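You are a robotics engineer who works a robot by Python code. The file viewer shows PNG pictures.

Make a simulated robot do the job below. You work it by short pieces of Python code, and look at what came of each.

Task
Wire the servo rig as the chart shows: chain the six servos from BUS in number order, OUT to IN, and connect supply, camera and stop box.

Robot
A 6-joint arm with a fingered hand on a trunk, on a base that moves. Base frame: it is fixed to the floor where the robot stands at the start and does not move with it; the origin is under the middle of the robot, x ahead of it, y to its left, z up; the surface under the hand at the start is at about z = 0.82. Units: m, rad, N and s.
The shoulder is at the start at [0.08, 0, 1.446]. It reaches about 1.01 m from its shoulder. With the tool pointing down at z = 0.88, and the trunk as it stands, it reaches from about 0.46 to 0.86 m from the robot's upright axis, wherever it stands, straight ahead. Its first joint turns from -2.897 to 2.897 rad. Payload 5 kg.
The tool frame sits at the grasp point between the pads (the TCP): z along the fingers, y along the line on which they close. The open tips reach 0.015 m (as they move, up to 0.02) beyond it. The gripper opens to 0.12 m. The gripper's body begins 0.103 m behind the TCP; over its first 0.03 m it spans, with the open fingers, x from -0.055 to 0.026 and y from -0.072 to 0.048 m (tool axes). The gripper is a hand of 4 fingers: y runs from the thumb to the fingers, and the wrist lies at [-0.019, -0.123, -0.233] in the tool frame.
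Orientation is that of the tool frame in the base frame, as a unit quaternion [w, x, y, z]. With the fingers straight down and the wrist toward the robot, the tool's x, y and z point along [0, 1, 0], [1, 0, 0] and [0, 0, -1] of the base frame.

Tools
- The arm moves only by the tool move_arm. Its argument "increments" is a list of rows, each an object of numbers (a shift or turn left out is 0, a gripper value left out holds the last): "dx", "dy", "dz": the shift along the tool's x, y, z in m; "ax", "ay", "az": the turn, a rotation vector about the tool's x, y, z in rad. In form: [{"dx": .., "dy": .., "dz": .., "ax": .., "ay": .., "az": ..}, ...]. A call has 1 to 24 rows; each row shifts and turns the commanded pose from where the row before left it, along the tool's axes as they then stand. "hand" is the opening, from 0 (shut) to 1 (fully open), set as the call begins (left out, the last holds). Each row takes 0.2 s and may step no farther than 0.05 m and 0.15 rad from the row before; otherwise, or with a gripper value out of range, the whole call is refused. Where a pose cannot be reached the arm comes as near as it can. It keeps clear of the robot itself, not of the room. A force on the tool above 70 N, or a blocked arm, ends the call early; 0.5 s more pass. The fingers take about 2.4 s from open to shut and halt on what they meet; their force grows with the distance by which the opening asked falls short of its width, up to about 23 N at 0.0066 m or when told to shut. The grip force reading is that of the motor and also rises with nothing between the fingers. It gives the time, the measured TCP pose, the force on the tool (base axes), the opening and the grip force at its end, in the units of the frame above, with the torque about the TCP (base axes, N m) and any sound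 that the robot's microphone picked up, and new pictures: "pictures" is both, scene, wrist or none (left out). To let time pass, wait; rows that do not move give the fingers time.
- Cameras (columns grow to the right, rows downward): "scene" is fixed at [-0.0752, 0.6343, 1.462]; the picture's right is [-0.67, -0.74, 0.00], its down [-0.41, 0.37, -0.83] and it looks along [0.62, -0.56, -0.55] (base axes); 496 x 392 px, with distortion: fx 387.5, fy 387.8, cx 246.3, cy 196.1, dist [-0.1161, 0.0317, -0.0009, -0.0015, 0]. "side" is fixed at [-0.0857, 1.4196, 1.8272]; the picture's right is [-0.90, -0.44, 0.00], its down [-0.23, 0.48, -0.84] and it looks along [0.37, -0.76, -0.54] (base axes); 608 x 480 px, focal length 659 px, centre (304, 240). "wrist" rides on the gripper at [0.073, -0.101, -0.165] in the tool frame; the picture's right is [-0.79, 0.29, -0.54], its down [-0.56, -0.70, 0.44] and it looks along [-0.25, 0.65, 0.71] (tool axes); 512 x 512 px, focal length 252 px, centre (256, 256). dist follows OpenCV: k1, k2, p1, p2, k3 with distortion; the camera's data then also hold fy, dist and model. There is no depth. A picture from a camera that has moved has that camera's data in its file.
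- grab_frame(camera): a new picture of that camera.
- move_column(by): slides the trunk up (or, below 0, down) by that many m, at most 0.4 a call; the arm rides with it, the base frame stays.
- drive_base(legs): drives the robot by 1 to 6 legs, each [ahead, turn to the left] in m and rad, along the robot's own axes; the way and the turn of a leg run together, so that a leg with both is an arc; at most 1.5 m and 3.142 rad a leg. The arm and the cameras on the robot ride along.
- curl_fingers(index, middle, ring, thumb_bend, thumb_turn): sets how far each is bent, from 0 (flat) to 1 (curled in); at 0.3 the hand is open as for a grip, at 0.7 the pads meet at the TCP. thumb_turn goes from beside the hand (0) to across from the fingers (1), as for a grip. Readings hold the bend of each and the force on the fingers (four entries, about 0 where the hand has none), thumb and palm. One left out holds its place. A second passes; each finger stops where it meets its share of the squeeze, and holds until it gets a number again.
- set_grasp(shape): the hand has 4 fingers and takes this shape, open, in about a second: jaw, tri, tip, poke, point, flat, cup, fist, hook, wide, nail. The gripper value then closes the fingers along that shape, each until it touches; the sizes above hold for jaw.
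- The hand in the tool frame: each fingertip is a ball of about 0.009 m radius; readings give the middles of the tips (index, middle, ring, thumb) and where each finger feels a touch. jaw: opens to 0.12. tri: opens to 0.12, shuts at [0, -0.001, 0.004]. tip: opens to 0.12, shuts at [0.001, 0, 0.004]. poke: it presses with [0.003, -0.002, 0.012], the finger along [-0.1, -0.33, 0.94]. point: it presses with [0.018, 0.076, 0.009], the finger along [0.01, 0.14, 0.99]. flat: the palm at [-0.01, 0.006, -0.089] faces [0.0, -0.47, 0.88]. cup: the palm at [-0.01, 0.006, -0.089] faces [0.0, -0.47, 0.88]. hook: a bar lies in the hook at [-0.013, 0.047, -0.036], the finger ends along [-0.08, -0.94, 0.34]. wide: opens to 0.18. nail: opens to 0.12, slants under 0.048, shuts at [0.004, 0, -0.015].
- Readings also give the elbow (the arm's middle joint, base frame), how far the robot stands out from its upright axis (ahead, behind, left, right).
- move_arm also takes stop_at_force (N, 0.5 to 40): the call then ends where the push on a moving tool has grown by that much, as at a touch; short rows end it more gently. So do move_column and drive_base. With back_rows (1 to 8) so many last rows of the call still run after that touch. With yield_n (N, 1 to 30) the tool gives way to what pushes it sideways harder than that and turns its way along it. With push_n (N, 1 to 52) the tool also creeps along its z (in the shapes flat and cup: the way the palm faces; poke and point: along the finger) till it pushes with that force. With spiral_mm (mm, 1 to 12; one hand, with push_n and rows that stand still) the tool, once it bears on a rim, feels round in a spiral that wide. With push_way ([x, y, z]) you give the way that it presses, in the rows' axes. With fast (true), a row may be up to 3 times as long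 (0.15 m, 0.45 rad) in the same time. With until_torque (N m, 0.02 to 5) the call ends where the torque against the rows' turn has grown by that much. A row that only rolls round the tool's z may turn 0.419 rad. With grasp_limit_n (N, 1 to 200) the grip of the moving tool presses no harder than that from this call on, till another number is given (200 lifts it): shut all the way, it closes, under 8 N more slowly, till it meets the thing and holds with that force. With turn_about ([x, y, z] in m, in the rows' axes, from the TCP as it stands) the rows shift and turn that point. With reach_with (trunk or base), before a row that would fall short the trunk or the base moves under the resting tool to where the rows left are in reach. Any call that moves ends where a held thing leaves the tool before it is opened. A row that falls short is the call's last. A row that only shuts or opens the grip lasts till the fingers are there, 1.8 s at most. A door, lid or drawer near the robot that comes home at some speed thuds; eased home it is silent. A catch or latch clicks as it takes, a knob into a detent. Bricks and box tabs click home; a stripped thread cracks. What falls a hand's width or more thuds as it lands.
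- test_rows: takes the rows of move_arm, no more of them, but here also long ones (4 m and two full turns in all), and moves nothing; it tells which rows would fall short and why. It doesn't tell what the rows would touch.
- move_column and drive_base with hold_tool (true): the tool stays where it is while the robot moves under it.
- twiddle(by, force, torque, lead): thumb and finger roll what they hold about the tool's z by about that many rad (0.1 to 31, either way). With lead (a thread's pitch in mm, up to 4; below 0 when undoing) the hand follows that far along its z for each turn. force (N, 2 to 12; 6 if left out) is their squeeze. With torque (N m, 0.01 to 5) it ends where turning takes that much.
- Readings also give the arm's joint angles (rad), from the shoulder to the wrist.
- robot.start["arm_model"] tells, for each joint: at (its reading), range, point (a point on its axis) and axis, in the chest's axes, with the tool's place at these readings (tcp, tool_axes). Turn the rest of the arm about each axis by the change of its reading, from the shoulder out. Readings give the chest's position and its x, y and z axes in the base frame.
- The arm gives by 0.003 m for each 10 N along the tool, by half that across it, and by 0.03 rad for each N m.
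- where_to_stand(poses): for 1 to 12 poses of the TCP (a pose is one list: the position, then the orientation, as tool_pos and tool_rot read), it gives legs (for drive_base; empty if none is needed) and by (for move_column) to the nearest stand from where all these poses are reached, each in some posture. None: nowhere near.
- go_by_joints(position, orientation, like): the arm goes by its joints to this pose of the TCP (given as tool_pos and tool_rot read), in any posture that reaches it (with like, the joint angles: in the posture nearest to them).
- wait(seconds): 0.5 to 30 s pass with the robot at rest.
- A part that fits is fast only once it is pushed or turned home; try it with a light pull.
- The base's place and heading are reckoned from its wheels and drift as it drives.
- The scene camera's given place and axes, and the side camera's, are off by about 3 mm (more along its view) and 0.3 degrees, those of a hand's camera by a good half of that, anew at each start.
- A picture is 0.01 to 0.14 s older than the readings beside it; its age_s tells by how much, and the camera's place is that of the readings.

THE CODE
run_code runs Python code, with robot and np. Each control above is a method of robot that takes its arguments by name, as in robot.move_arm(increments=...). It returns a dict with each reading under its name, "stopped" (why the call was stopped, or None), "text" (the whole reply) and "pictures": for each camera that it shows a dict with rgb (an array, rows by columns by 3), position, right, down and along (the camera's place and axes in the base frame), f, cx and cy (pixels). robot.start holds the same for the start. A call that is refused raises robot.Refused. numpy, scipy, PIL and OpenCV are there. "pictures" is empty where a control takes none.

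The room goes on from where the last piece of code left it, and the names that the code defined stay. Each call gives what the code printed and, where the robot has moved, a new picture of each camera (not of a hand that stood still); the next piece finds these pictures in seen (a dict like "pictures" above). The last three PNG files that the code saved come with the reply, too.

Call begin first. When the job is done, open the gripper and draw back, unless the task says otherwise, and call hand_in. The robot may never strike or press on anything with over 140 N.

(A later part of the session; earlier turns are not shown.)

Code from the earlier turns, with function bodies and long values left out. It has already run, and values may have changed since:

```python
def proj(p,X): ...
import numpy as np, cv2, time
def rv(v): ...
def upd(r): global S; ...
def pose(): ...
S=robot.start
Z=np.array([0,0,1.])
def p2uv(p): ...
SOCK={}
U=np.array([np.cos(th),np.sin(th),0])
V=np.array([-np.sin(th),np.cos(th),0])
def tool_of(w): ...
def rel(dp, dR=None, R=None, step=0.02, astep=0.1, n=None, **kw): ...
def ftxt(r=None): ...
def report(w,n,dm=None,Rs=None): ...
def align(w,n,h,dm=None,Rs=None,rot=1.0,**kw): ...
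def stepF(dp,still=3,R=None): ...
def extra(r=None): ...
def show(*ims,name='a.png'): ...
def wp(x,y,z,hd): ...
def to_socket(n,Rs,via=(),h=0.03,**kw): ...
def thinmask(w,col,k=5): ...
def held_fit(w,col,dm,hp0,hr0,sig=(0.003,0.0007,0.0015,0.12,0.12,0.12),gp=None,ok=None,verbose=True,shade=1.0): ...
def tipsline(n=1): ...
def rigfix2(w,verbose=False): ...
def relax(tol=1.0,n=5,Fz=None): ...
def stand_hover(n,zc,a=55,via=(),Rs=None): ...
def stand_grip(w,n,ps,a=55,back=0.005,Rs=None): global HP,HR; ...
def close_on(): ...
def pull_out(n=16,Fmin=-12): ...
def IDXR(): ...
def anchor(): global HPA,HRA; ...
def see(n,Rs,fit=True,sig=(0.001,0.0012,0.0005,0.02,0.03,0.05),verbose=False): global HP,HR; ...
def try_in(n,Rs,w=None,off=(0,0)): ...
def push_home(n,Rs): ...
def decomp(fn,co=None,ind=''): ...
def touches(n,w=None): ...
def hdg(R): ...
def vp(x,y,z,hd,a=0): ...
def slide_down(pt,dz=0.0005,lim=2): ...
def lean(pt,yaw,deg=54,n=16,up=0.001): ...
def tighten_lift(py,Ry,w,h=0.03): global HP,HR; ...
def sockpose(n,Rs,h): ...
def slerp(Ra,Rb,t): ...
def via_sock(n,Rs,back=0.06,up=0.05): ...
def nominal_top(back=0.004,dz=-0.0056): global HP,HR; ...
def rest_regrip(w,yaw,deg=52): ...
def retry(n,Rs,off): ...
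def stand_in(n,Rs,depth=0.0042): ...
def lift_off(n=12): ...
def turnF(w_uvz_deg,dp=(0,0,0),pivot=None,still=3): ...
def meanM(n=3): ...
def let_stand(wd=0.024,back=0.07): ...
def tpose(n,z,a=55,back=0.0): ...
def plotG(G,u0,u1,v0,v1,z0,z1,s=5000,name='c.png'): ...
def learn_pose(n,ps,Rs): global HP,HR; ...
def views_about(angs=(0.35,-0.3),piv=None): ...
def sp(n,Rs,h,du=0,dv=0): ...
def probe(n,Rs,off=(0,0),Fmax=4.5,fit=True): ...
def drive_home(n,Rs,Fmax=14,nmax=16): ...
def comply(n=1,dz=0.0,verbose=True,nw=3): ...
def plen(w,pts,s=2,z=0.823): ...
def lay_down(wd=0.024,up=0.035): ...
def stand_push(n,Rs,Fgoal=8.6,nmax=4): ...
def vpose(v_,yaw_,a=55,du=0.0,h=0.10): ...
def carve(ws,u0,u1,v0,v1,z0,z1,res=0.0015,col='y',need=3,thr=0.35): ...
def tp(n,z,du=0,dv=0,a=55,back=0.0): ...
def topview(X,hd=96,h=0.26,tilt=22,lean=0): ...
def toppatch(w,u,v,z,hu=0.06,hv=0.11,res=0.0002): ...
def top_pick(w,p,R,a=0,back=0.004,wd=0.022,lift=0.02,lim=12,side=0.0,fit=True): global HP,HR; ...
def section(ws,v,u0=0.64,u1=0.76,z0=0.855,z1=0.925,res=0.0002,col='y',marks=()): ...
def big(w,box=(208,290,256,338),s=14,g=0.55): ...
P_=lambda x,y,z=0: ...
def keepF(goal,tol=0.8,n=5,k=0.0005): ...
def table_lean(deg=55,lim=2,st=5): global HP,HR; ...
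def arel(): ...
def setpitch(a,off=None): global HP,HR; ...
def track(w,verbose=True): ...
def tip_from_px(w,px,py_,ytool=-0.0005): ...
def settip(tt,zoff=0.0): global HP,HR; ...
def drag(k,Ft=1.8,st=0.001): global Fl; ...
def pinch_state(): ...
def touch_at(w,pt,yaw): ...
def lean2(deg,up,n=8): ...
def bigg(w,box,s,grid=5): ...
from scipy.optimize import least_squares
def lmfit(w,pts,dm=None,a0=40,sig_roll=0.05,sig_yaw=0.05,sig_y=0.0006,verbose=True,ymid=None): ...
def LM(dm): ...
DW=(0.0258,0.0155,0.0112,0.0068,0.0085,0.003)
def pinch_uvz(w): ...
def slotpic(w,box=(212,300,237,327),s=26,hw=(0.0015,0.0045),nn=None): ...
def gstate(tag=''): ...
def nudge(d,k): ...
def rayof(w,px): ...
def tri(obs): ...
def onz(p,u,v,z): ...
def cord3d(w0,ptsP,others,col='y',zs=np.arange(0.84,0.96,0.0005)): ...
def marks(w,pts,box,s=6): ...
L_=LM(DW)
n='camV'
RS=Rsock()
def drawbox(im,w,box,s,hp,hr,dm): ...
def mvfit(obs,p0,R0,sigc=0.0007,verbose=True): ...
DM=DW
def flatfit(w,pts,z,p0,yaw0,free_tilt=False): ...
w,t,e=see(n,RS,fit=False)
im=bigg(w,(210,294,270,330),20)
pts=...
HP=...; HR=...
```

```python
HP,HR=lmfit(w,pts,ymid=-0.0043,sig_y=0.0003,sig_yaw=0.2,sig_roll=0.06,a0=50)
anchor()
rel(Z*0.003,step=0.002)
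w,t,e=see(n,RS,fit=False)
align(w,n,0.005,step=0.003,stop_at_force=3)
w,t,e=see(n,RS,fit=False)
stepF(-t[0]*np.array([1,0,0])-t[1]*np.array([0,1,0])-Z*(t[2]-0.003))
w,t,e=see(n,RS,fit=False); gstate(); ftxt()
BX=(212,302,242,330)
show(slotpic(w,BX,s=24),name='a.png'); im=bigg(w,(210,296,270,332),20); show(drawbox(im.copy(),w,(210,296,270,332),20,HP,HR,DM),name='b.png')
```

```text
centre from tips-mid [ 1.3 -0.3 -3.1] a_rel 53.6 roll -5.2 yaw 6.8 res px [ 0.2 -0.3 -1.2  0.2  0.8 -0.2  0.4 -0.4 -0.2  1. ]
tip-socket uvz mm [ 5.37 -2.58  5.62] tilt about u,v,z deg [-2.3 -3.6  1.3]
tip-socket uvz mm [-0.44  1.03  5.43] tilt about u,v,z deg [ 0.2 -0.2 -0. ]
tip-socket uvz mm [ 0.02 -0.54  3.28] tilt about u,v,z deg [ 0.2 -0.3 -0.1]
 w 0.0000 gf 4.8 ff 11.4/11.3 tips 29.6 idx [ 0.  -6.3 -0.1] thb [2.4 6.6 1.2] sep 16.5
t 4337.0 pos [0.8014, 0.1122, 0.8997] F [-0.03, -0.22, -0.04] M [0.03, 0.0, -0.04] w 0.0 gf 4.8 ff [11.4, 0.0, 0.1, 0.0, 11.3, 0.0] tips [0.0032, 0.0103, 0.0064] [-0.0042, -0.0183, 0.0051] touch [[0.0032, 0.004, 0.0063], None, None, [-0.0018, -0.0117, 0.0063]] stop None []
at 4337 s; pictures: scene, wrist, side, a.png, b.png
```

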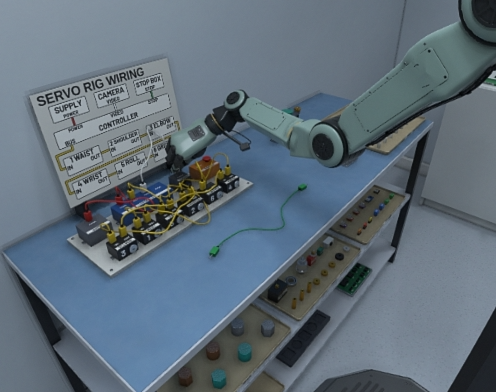

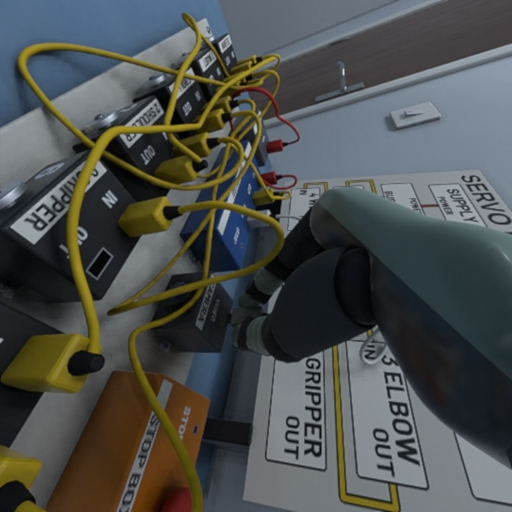

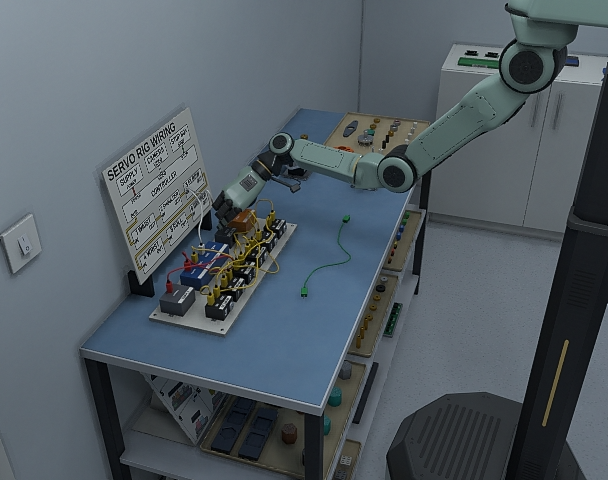

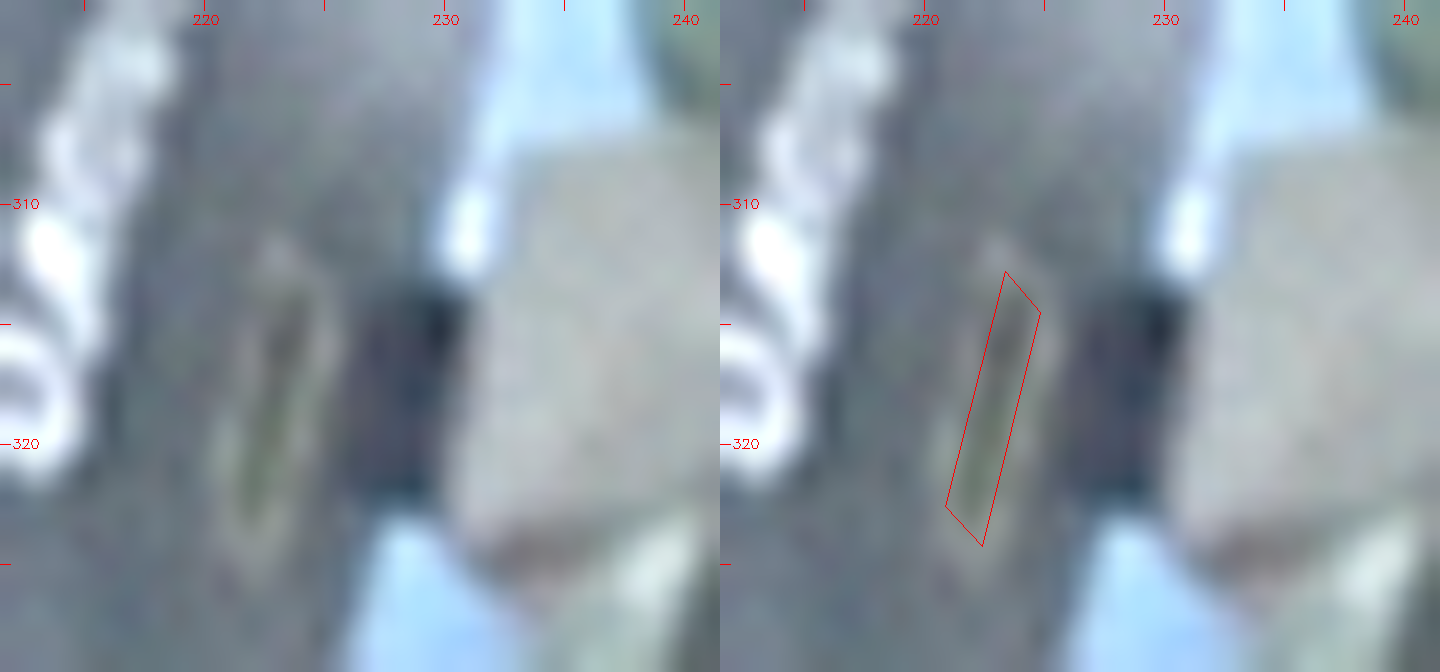

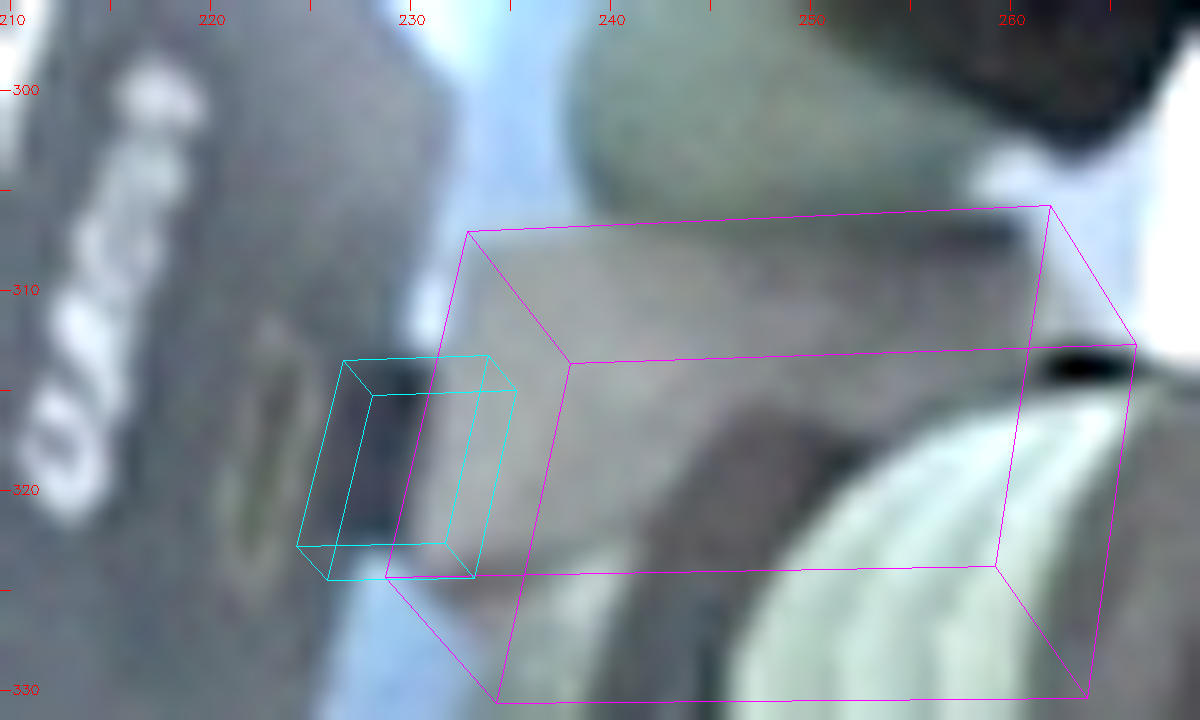

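```python
for i in range(10):
    F=stepF((0,0,-0.0007),still=2); print(F.round(1),'z %.1f'%((S['tool_pos'][2]*1000)%100),'ff %.1f'%S['finger forces'][0],extra())
    if F[2]>1.3: break
w,t,e=see(n,RS,fit=False); gstate(); ftxt()
show(slotpic(w,BX,s=24),name='a.png'); im=bigg(w,(210,296,270,332),20); show(drawbox(im.copy(),w,(210,296,270,332),20,HP,HR,DM),name='b.png')
```

```text
[-0.  -0.1 -0.2] z 99.4 ff 11.5 []
[-0.4  0.3 -0.1] z 99.6 ff 11.5 []
[ 0.2 -0.4 -0.5] z 97.6 ff 11.4 []
[-0.   0.4  1. ] z 96.3 ff 11.4 []
[-0.3  0.2  1.4] z 95.1 ff 11.5 []
tip-socket uvz mm [ 0.65 -1.5  -0.43] tilt about u,v,z deg [ 0.2 -0.3 -0. ]
 w 0.0000 gf 4.1 ff 11.5/11.4 tips 29.6 idx [-1.8 -6.8 -0.9] thb [2.4 6.1 1.7] sep 16.1
t 4341.4 pos [0.8016, 0.1112, 0.8951] F [-0.27, 0.15, 1.24] M [-0.01, -0.06, 0.01] w 0.0 gf 4.1 ff [11.5, 0.1, 0.0, 0.0, 11.4, 0.1] tips [0.0032, 0.0103, 0.0064] [-0.0042, -0.0183, 0.0051] touch [[0.0014, 0.0035, 0.0055], None, None, [-0.0018, -0.0122, 0.0068]] stop None []
at 4342 s; pictures: scene, wrist, side, a.png, b.png
```

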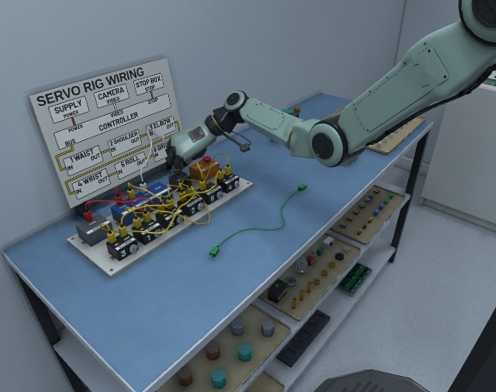

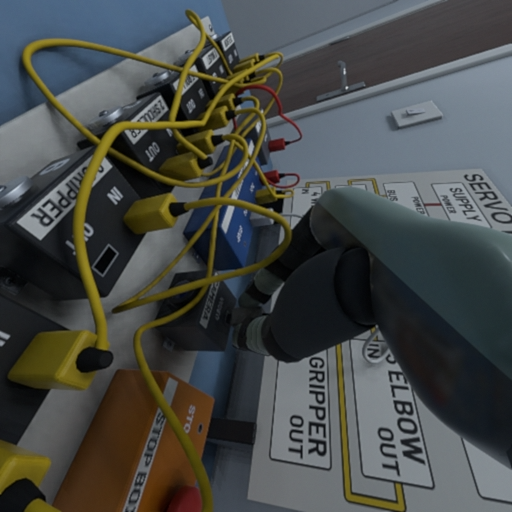

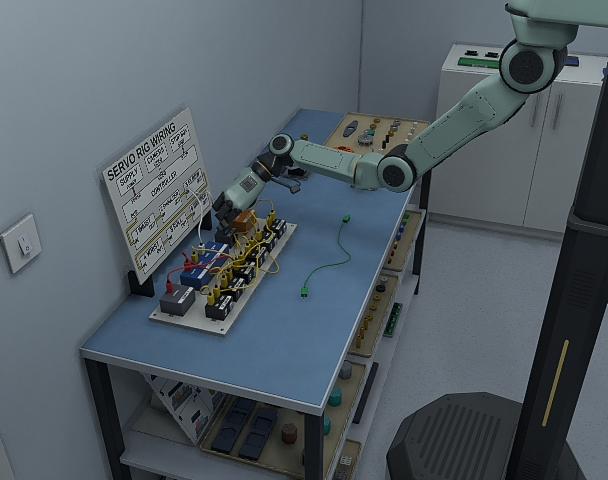

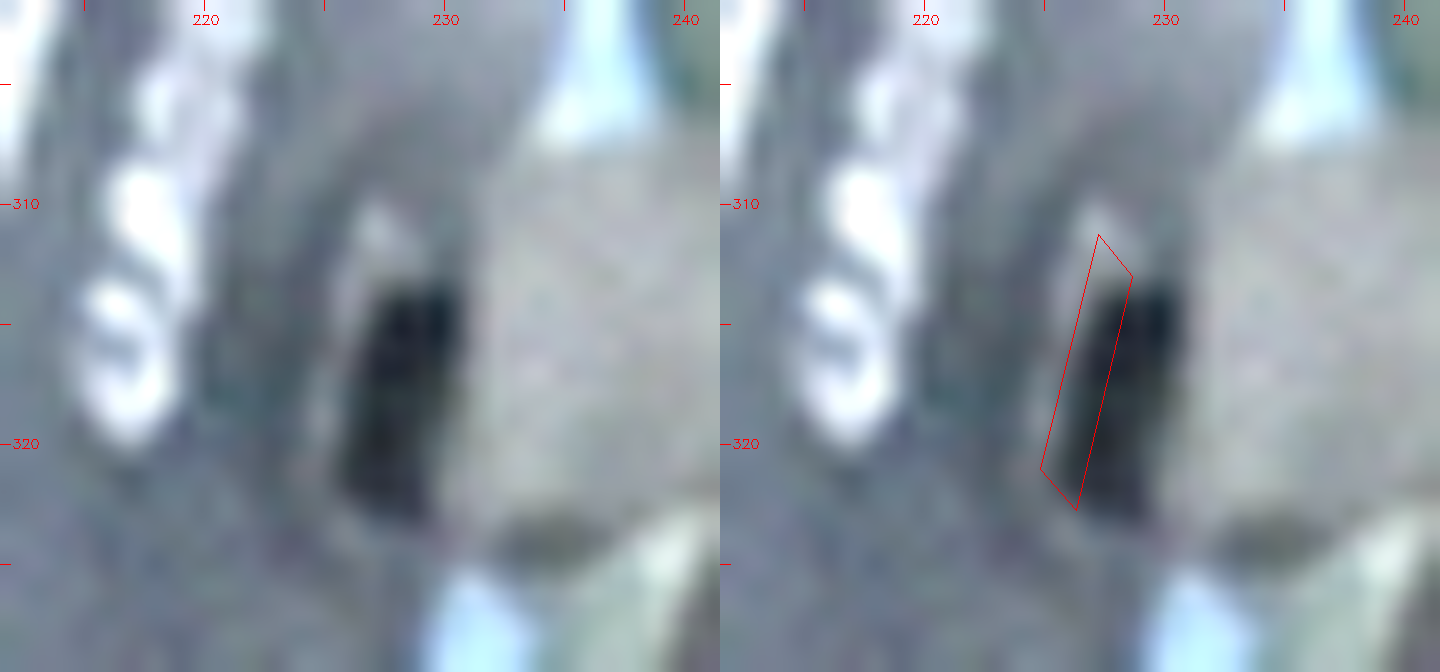

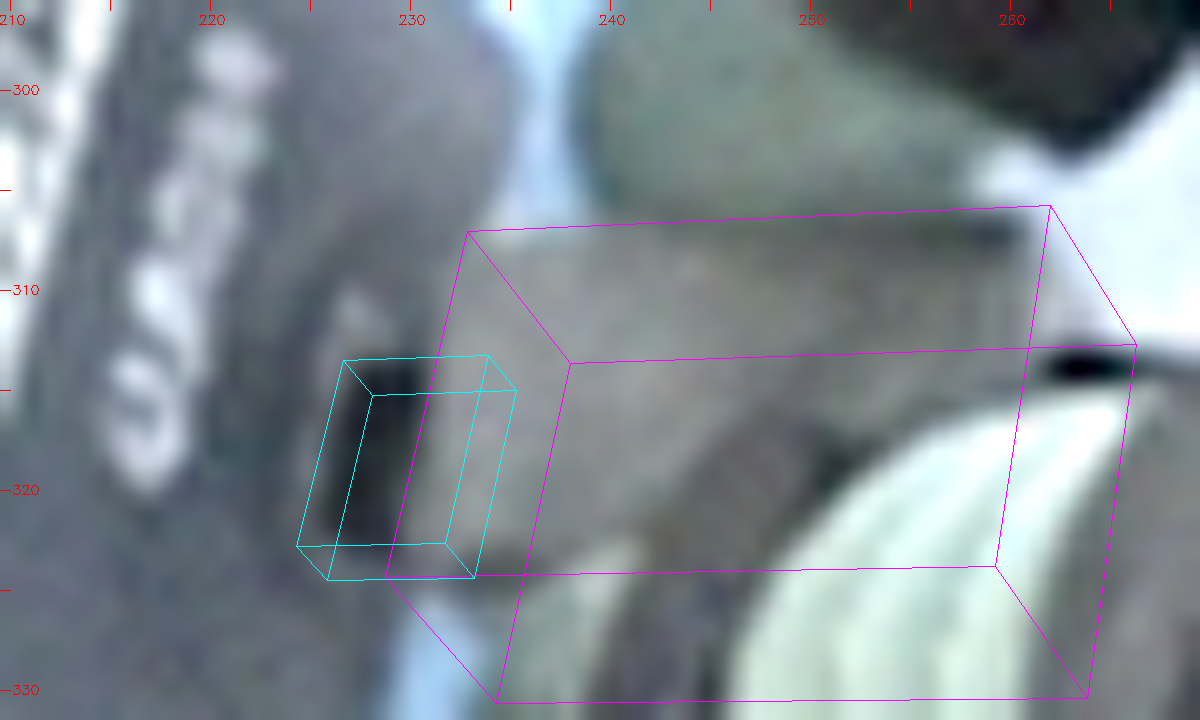

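```python
F=stepF(V*0.0011-U*0.0003); print(F.round(1),'z %.1f'%((S['tool_pos'][2]*1000)%100))
for i in range(5):
    F=stepF((0,0,-0.0007),still=2); print(F.round(1),'z %.1f'%((S['tool_pos'][2]*1000)%100),'ff %.1f'%S['finger forces'][0],extra())
    if F[2]>3: break
w,t,e=see(n,RS,fit=False); gstate(); ftxt()
show(slotpic(w,BX,s=24),name='a.png'); im=bigg(w,(210,296,270,332),20); show(drawbox(im.copy(),w,(210,296,270,332),20,HP,HR,DM),name='b.png')
```

```text
[-0.5 -0.3  0.8] z 95.2
[-0.3 -1.1  1.2] z 95.6 ff 10.8 []
[-0.2 -1.3  1.5] z 95.2 ff 10.2 []
[-0.4 -1.2  1.8] z 94.8 ff 14.0 []
[0.8 0.3 2.3] z 93.6 ff 15.5 []
[0.1 0.9 4.1] z 93.1 ff 15.5 []
tip-socket uvz mm [-0.18 -0.43 -2.67] tilt about u,v,z deg [ 0.2 -0.4 -0. ]
 w 0.0000 gf 10.8 ff 15.3/15.2 tips 29.4 idx [-1.7 -5.5 -1.4] thb [ 2.3  6.9 -0.3] sep 16.4
t 4351.6 pos [0.8016, 0.1133, 0.8931] F [0.19, 1.19, 3.98] M [0.05, -0.04, 0.0] w 0.0 gf 10.8 ff [15.3, 0.0, 0.1, 0.0, 15.2, 0.1] tips [0.0038, 0.0109, 0.0065] [-0.0054, -0.017, 0.0048] touch [[0.0021, 0.0054, 0.0051], None, None, [-0.0031, -0.0101, 0.0045]] stop None []
at 4352 s; pictures: scene, wrist, side, a.png, b.png
```

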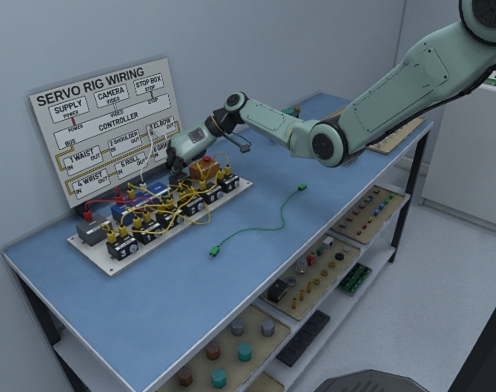

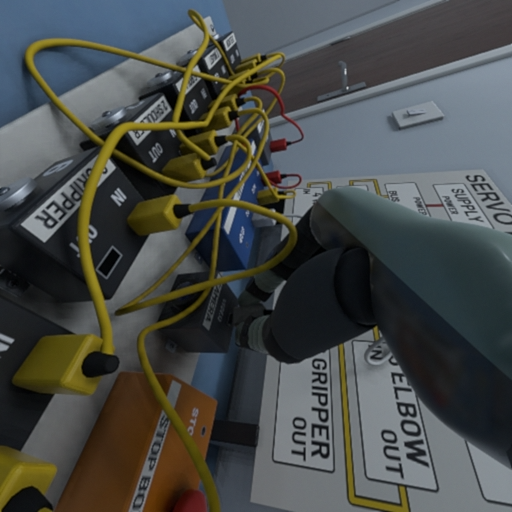

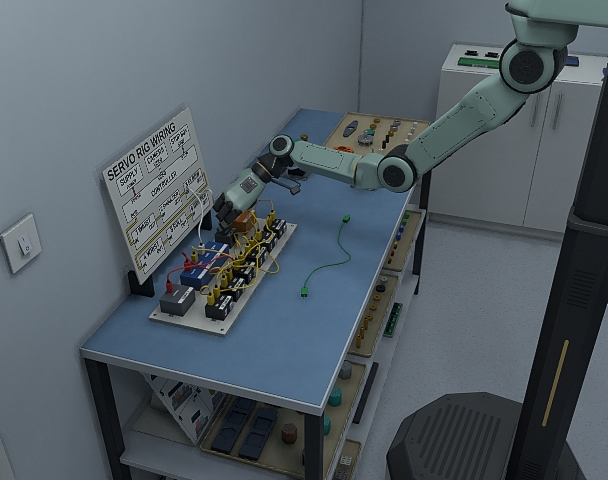

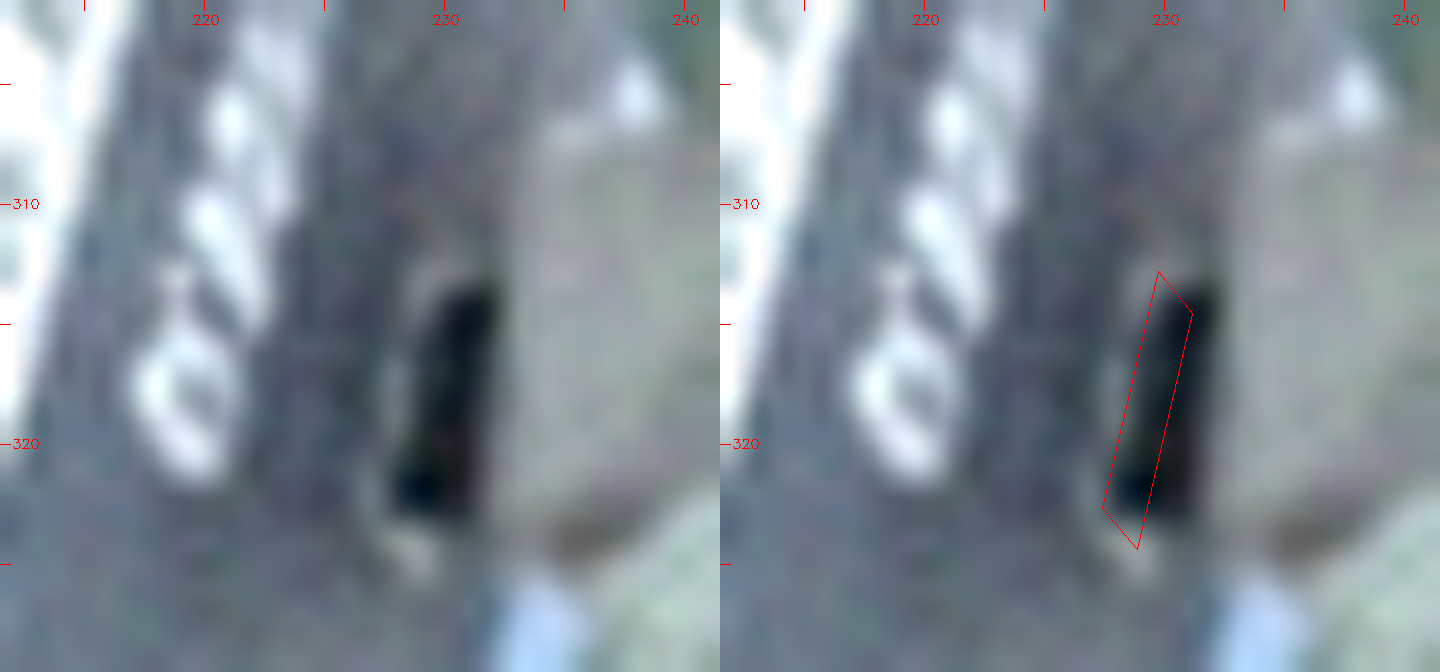

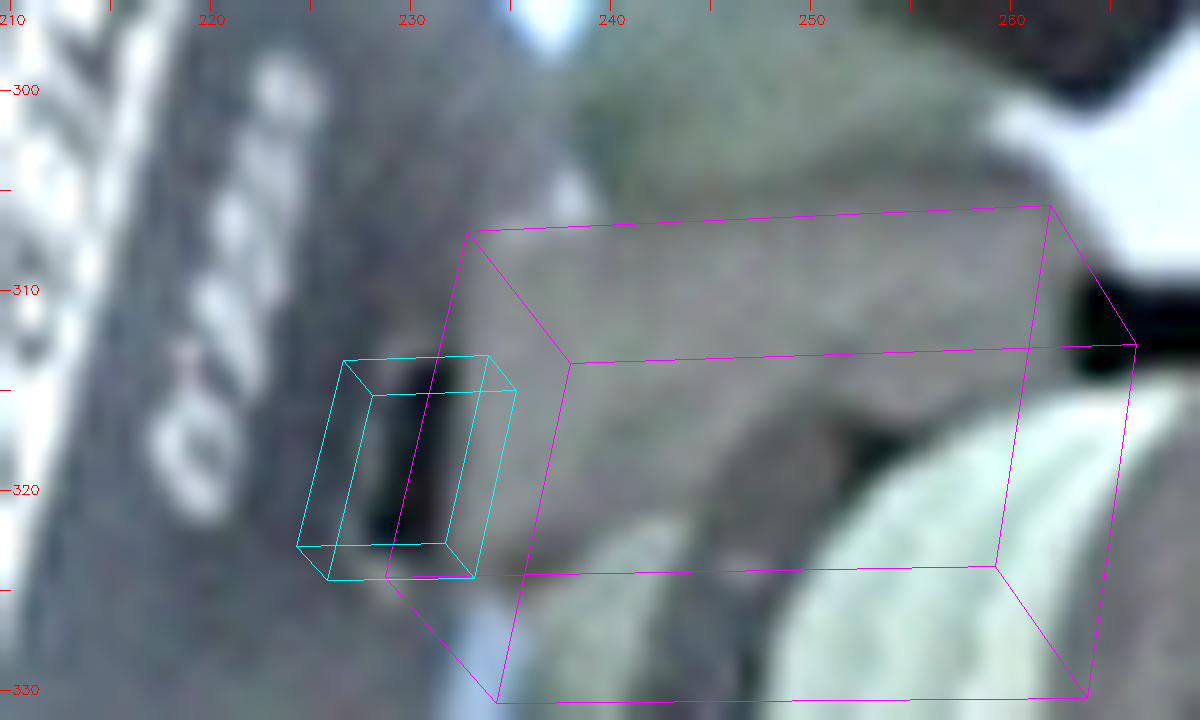

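```python
def sockfit(w,pts,n,Rs,dm,sig_t=0.0004,sig_a=(0.15,0.15,0.05)):
    P=np.array([q[0] for q in pts]); X=np.array([q[1] for q in pts],float)
    def mk(x):
        R=rv(x[3]*U+x[4]*V+x[5]*Z)@Rs
        mouth=SOCK[n]+x[0]*U+x[1]*V
        tip=mouth+R[:,0]*x[2]
        return tip-R[:,0]*(dm[0]/2+dm[3]),R
    def f(x):
        p,R=mk(x); return np.r_[((proj(w,p+P@R.T)-X)/0.4).ravel(),x[:2]/sig_t,x[3:]/np.array(sig_a)]
    s=least_squares(f,[0,0,0.002,0,0,0],x_scale=[0.001]*3+[0.05]*3); p,R=mk(s.x)
    print('mouth off',(s.x[:2]*1000).round(1),'depth %.1f'%(s.x[2]*1000),'tilt uvz',np.degrees(s.x[3:]).round(1),'res',(s.fun[:2*len(P)]*0.4).round(1))
    pt_,Rt=tool_of(w); return Rt.T@(p-pt_),Rt.T@R
pts=[(L_['ff'],(233.3,307.2)),(L_['fn'],(231.3,323.8)),(L_['rf'],(261.5,302.8))]
hp,hr=sockfit(w,pts,n,RS,DW)
p,R=tool_of(w); piv=R.T@(SOCK[n]-p)
F=turnF([5,0,0],dp=(0,0,0),pivot=piv); print(F.round(1)); gstate(); ftxt()
w,t,e=see(n,RS,fit=False)
im=bigg(w,(215,296,275,332),20); show(im,name='b.png')
```

```text
mouth off [ 0.4 -0.3] depth 1.6 tilt uvz [-4.2 -3.   1.3] res [-0.1 -0.4 -0.6  0.3  0.6 -0.3]
[0.1 0.6 3.2]
 w 0.0000 gf 10.1 ff 15.5/14.9 tips 29.4 idx [-1.4 -6.1 -0.1] thb [2.3 7.2 1.2] sep 15.6
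t 4352.7 pos [0.8026, 0.1103, 0.8936] F [0.04, 0.63, 3.24] M [0.03, -0.02, 0.03] w 0.0 gf 10.1 ff [15.5, 0.0, 0.0, 0.0, 14.9, 0.1] tips [0.0038, 0.0109, 0.0065] [-0.0054, -0.017, 0.0048] touch [[0.0024, 0.0048, 0.0064], None, None, [-0.0031, -0.0098, 0.006]] stop None []
tip-socket uvz mm [ 0.48 -0.15 -3.09] tilt about u,v,z deg [ 5.1 -0.1  0. ]
at 4353 s; pictures: scene, wrist, side, b.png
```

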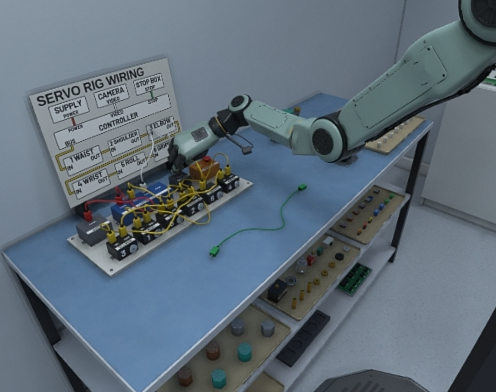

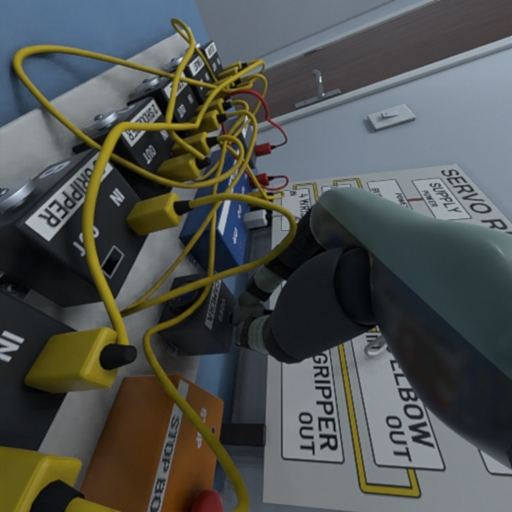

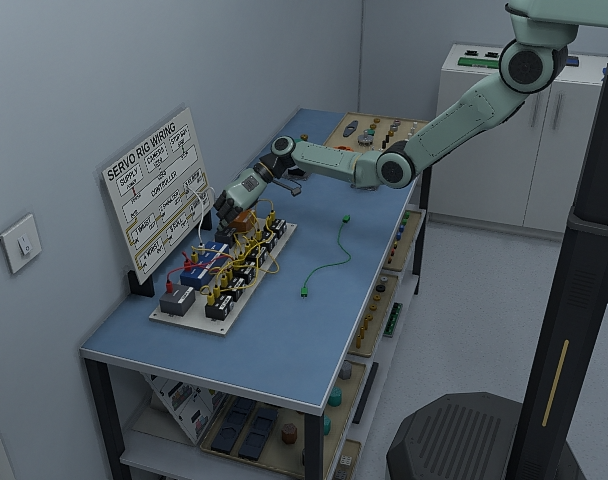

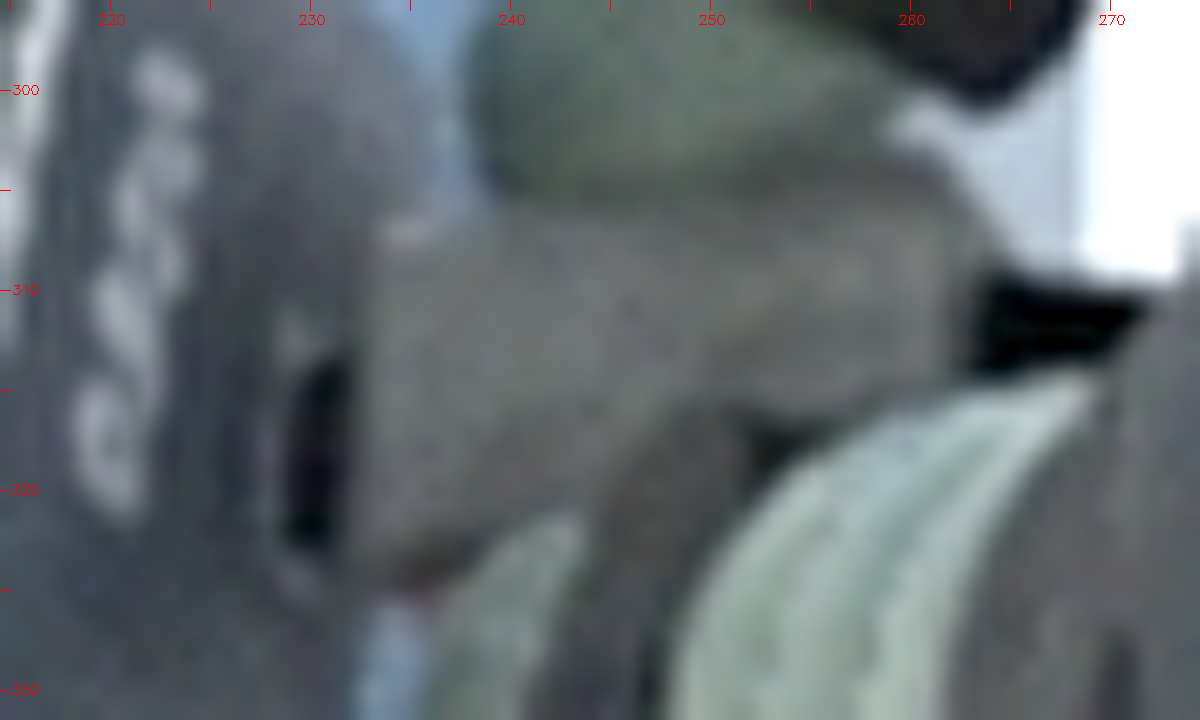

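```python
p,R=tool_of(w); piv=R.T@(SOCK[n]-p)
F=turnF([0,2,0],dp=(0,0,0),pivot=piv); print(F.round(1))
for i in range(5):
    F=stepF((0,0,-0.0008),still=2); print(F.round(1),'M',p2uv(np.array(S['moment'])).round(2),'z %.1f'%((S['tool_pos'][2]*1000)%100),'ff %.1f'%S['finger forces'][0],extra())
    if F[2]>8 or extra(): break
w,t,e=see(n,RS,fit=False); gstate(); ftxt()
im=bigg(w,(215,296,275,332),20); show(im,name='b.png')
```

```text
[ 0.3 -0.3  3. ]
[0.1 0.1 4.2] M [-0.02 -0.02 -0.02] z 93.2 ff 15.2 []
[-0.   0.7  5.7] M [-0.   -0.01 -0.01] z 92.9 ff 15.9 []
[-0.9  0.5  5.6] M [ 0.01 -0.02 -0.02] z 92.9 ff 15.9 []
[-0.5  0.7  6.8] M [-0.   -0.02  0.01] z 91.5 ff 15.8 []
[-0.8  1.3  6.9] M [-0.02 -0.04  0.01] z 91.3 ff 16.1 []
tip-socket uvz mm [ 1.05  0.54 -4.54] tilt about u,v,z deg [5.  1.8 0.1]
 w 0.0000 gf 9.5 ff 16.2/15.2 tips 28.9 idx [-2.2 -5.1 -0.1] thb [2.1 7.5 1.6] sep 15.5
t 4358.3 pos [0.8039, 0.1103, 0.8913] F [-0.74, 1.29, 7.01] M [-0.04, 0.0, 0.01] w 0.0 gf 9.5 ff [16.2, 0.0, 0.0, 0.0, 15.2, 0.0] tips [0.0038, 0.0109, 0.0065] [-0.0057, -0.0163, 0.0037] touch [[0.0016, 0.0058, 0.0064], None, None, [-0.0036, -0.0088, 0.0053]] stop None []
at 4358 s; pictures: scene, wrist, side, b.png
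```

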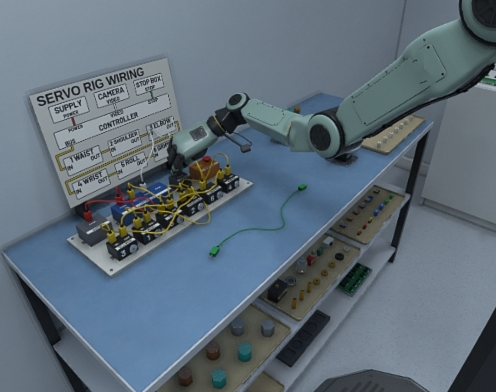

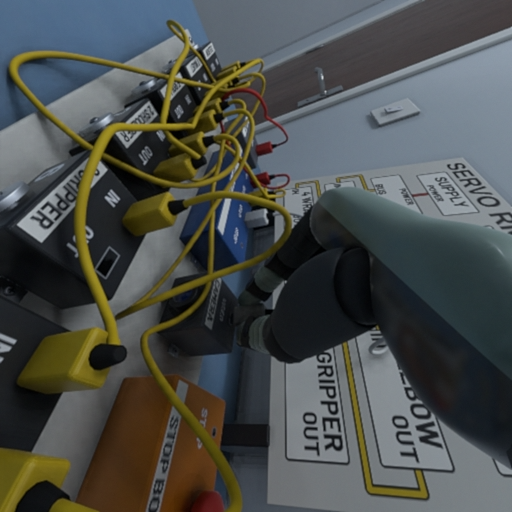

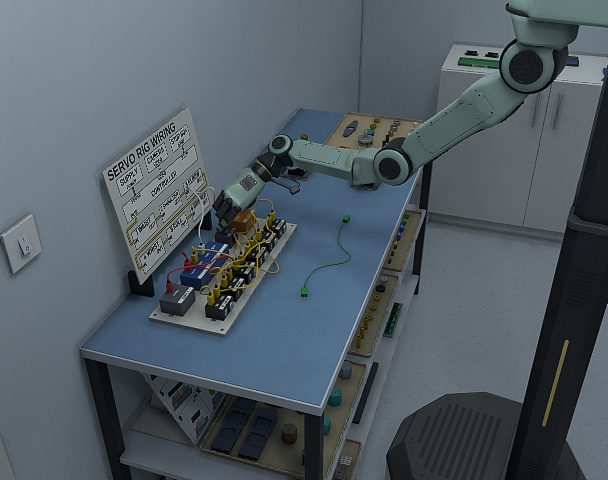

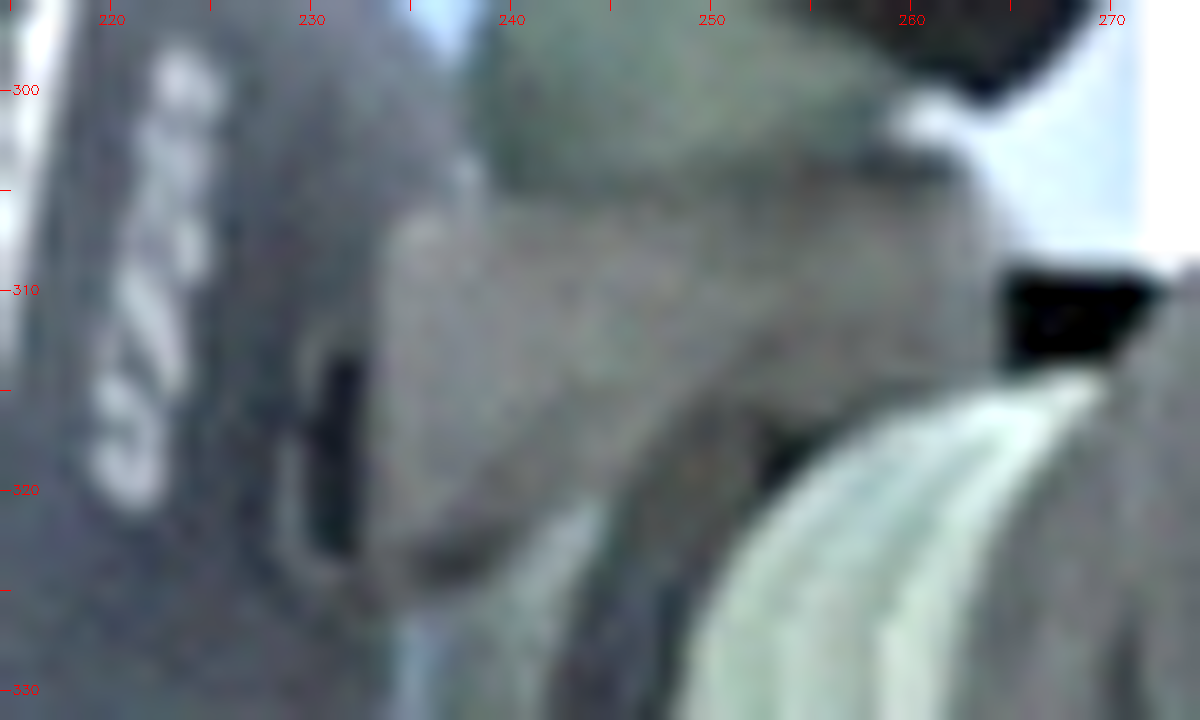

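```python
for i in range(9):
    dl=U*np.clip(F[0]*0.0002,-0.0003,0.0003)*(abs(F[0])>0.6)+V*np.clip(F[1]*0.0002,-0.0003,0.0003)*(abs(F[1])>0.6)
    F=stepF(dl-Z*0.0008,still=2); print(F.round(1),'M',p2uv(np.array(S['moment'])).round(2),'z %.1f'%((S['tool_pos'][2]*1000)%100),'ff %.1f'%S['finger forces'][0],extra())
    if F[2]>12 or extra(): break
w,t,e=see(n,RS,fit=False); gstate(); ftxt()
im=bigg(w,(215,296,275,332),20); show(im,name='b.png')
```

```text
[-0.8  0.8  8.6] M [-0.01 -0.03 -0.03] z 91.0 ff 15.9 []
[-0.8  0.9  9.7] M [ 0.   -0.04  0.  ] z 93.0 ff 15.7 []
[-0.7  0.5 10.4] M [ 0.04 -0.02 -0.06] z 93.0 ff 15.6 []
[-1.   0.5 11.4] M [-0.03 -0.04 -0.02] z 92.7 ff 15.6 []
[-1.2 -0.1 11.6] M [ 0.   -0.04 -0.02] z 92.7 ff 15.6 []
[-0.3  0.5 11.6] M [-0.02 -0.08 -0.02] z 91.8 ff 15.0 []
[-1.   0.5 12.3] M [ 0.01 -0.06 -0.05] z 91.5 ff 15.6 []
tip-socket uvz mm [ 0.52  0.16 -5.62] tilt about u,v,z deg [ 5.   1.4 -0.1]
 w 0.0000 gf 9.6 ff 15.6/16.2 tips 29.8 idx [-1.6 -6.9 -1.3] thb [3.9 4.8 0.9] sep 16.8
t 4363.7 pos [0.803, 0.1111, 0.8915] F [-0.65, 0.11, 12.71] M [-0.02, -0.08, -0.06] w 0.0 gf 9.6 ff [15.6, 0.1, 0.1, 0.0, 16.2, 0.0] tips [0.0038, 0.0128, 0.0073] [-0.0073, -0.0147, 0.0041] touch [[0.0022, 0.0059, 0.006], None, None, [-0.0034, -0.0099, 0.005]] stop None []
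at 4364 s; pictures: scene, wrist, side, b.png
```

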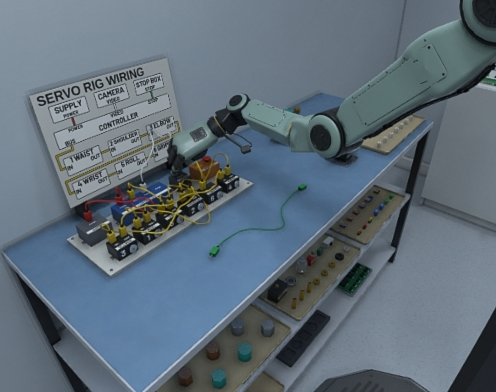

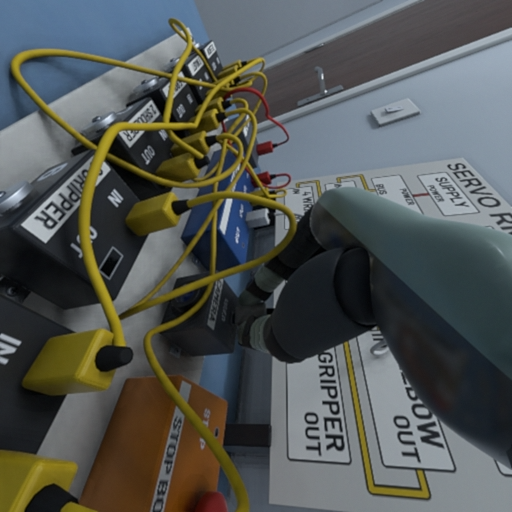

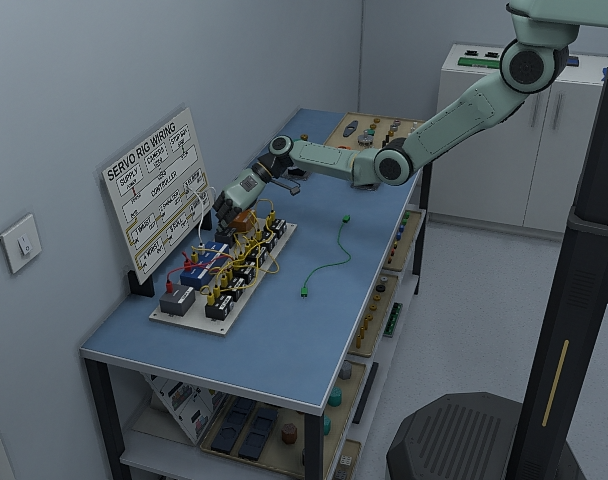

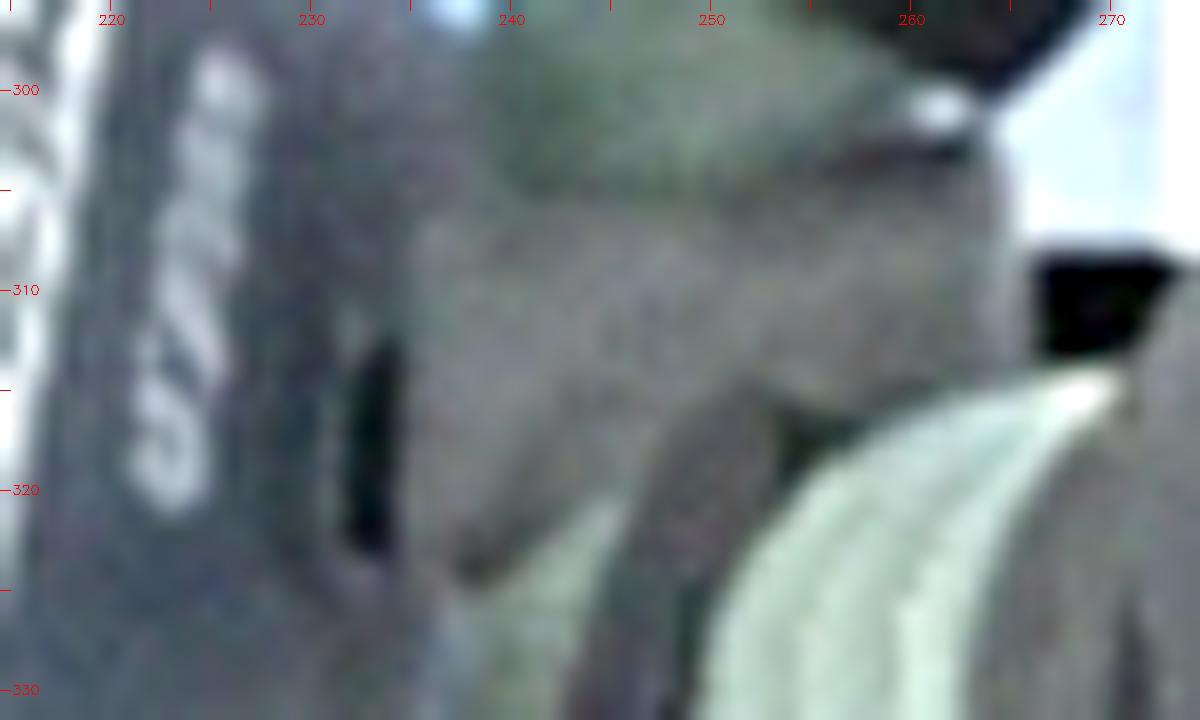

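```python
pts=[(L_['ff'],(235.3,306.3)),(L_['fn'],(234.5,323.5)),(L_['rf'],(263.5,301.5))]
hp,hr=sockfit(w,pts,n,RS,DW,sig_a=(0.15,0.15,0.15))
p,R=tool_of(w); piv=R.T@(SOCK[n]-p)
def tipM():
    F_,M_=meanM(3); p,R=pose(); r=p2uv(R@piv)
    return F_,M_-np.cross(r,F_)
print(tipM())
F=stepF(Z*0.0015); print(F.round(1))
F=turnF([2,0,-4],pivot=piv); print(F.round(1),extra()); F_,M_=tipM(); print(F_.round(1),M_.round(3))
w,t,e=see(n,RS,fit=False); gstate(); ftxt()
im=bigg(w,(215,296,275,332),20); show(im,name='b.png')
```

```text
mouth off [ 0.2 -0. ] depth 1.4 tilt uvz [ 0.8 -4.   6.7] res [ 0.1 -0.4 -0.8  0.7  0.6 -0.5]
(array([-0.6635,  0.3734, 12.7733]), array([-0.0012,  0.0504, -0.052 ]))
[-0.6 -0.8 12.3]
[-0.   0.6 10.3] []
[-0.   0.8 10.3] [-0.011  0.047 -0.022]
tip-socket uvz mm [-0.47  0.57 -6.18] tilt about u,v,z deg [ 7.4  1.5 -4. ]
 w 0.0000 gf 10.3 ff 15.8/15.7 tips 29.8 idx [-2.2 -6.4 -1. ] thb [2.4 5.4 0.9] sep 17.0
t 4369.2 pos [0.803, 0.1101, 0.8905] F [-0.06, 1.07, 10.0] M [0.03, -0.09, 0.03] w 0.0 gf 10.3 ff [15.8, 0.0, 0.0, 0.1, 15.7, 0.1] tips [0.0038, 0.0128, 0.0073] [-0.0073, -0.0147, 0.0041] touch [[0.0016, 0.0064, 0.0063], None, None, [-0.0049, -0.0093, 0.005]] stop None []
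at 4369 s; pictures: scene, wrist, side, b.png
```

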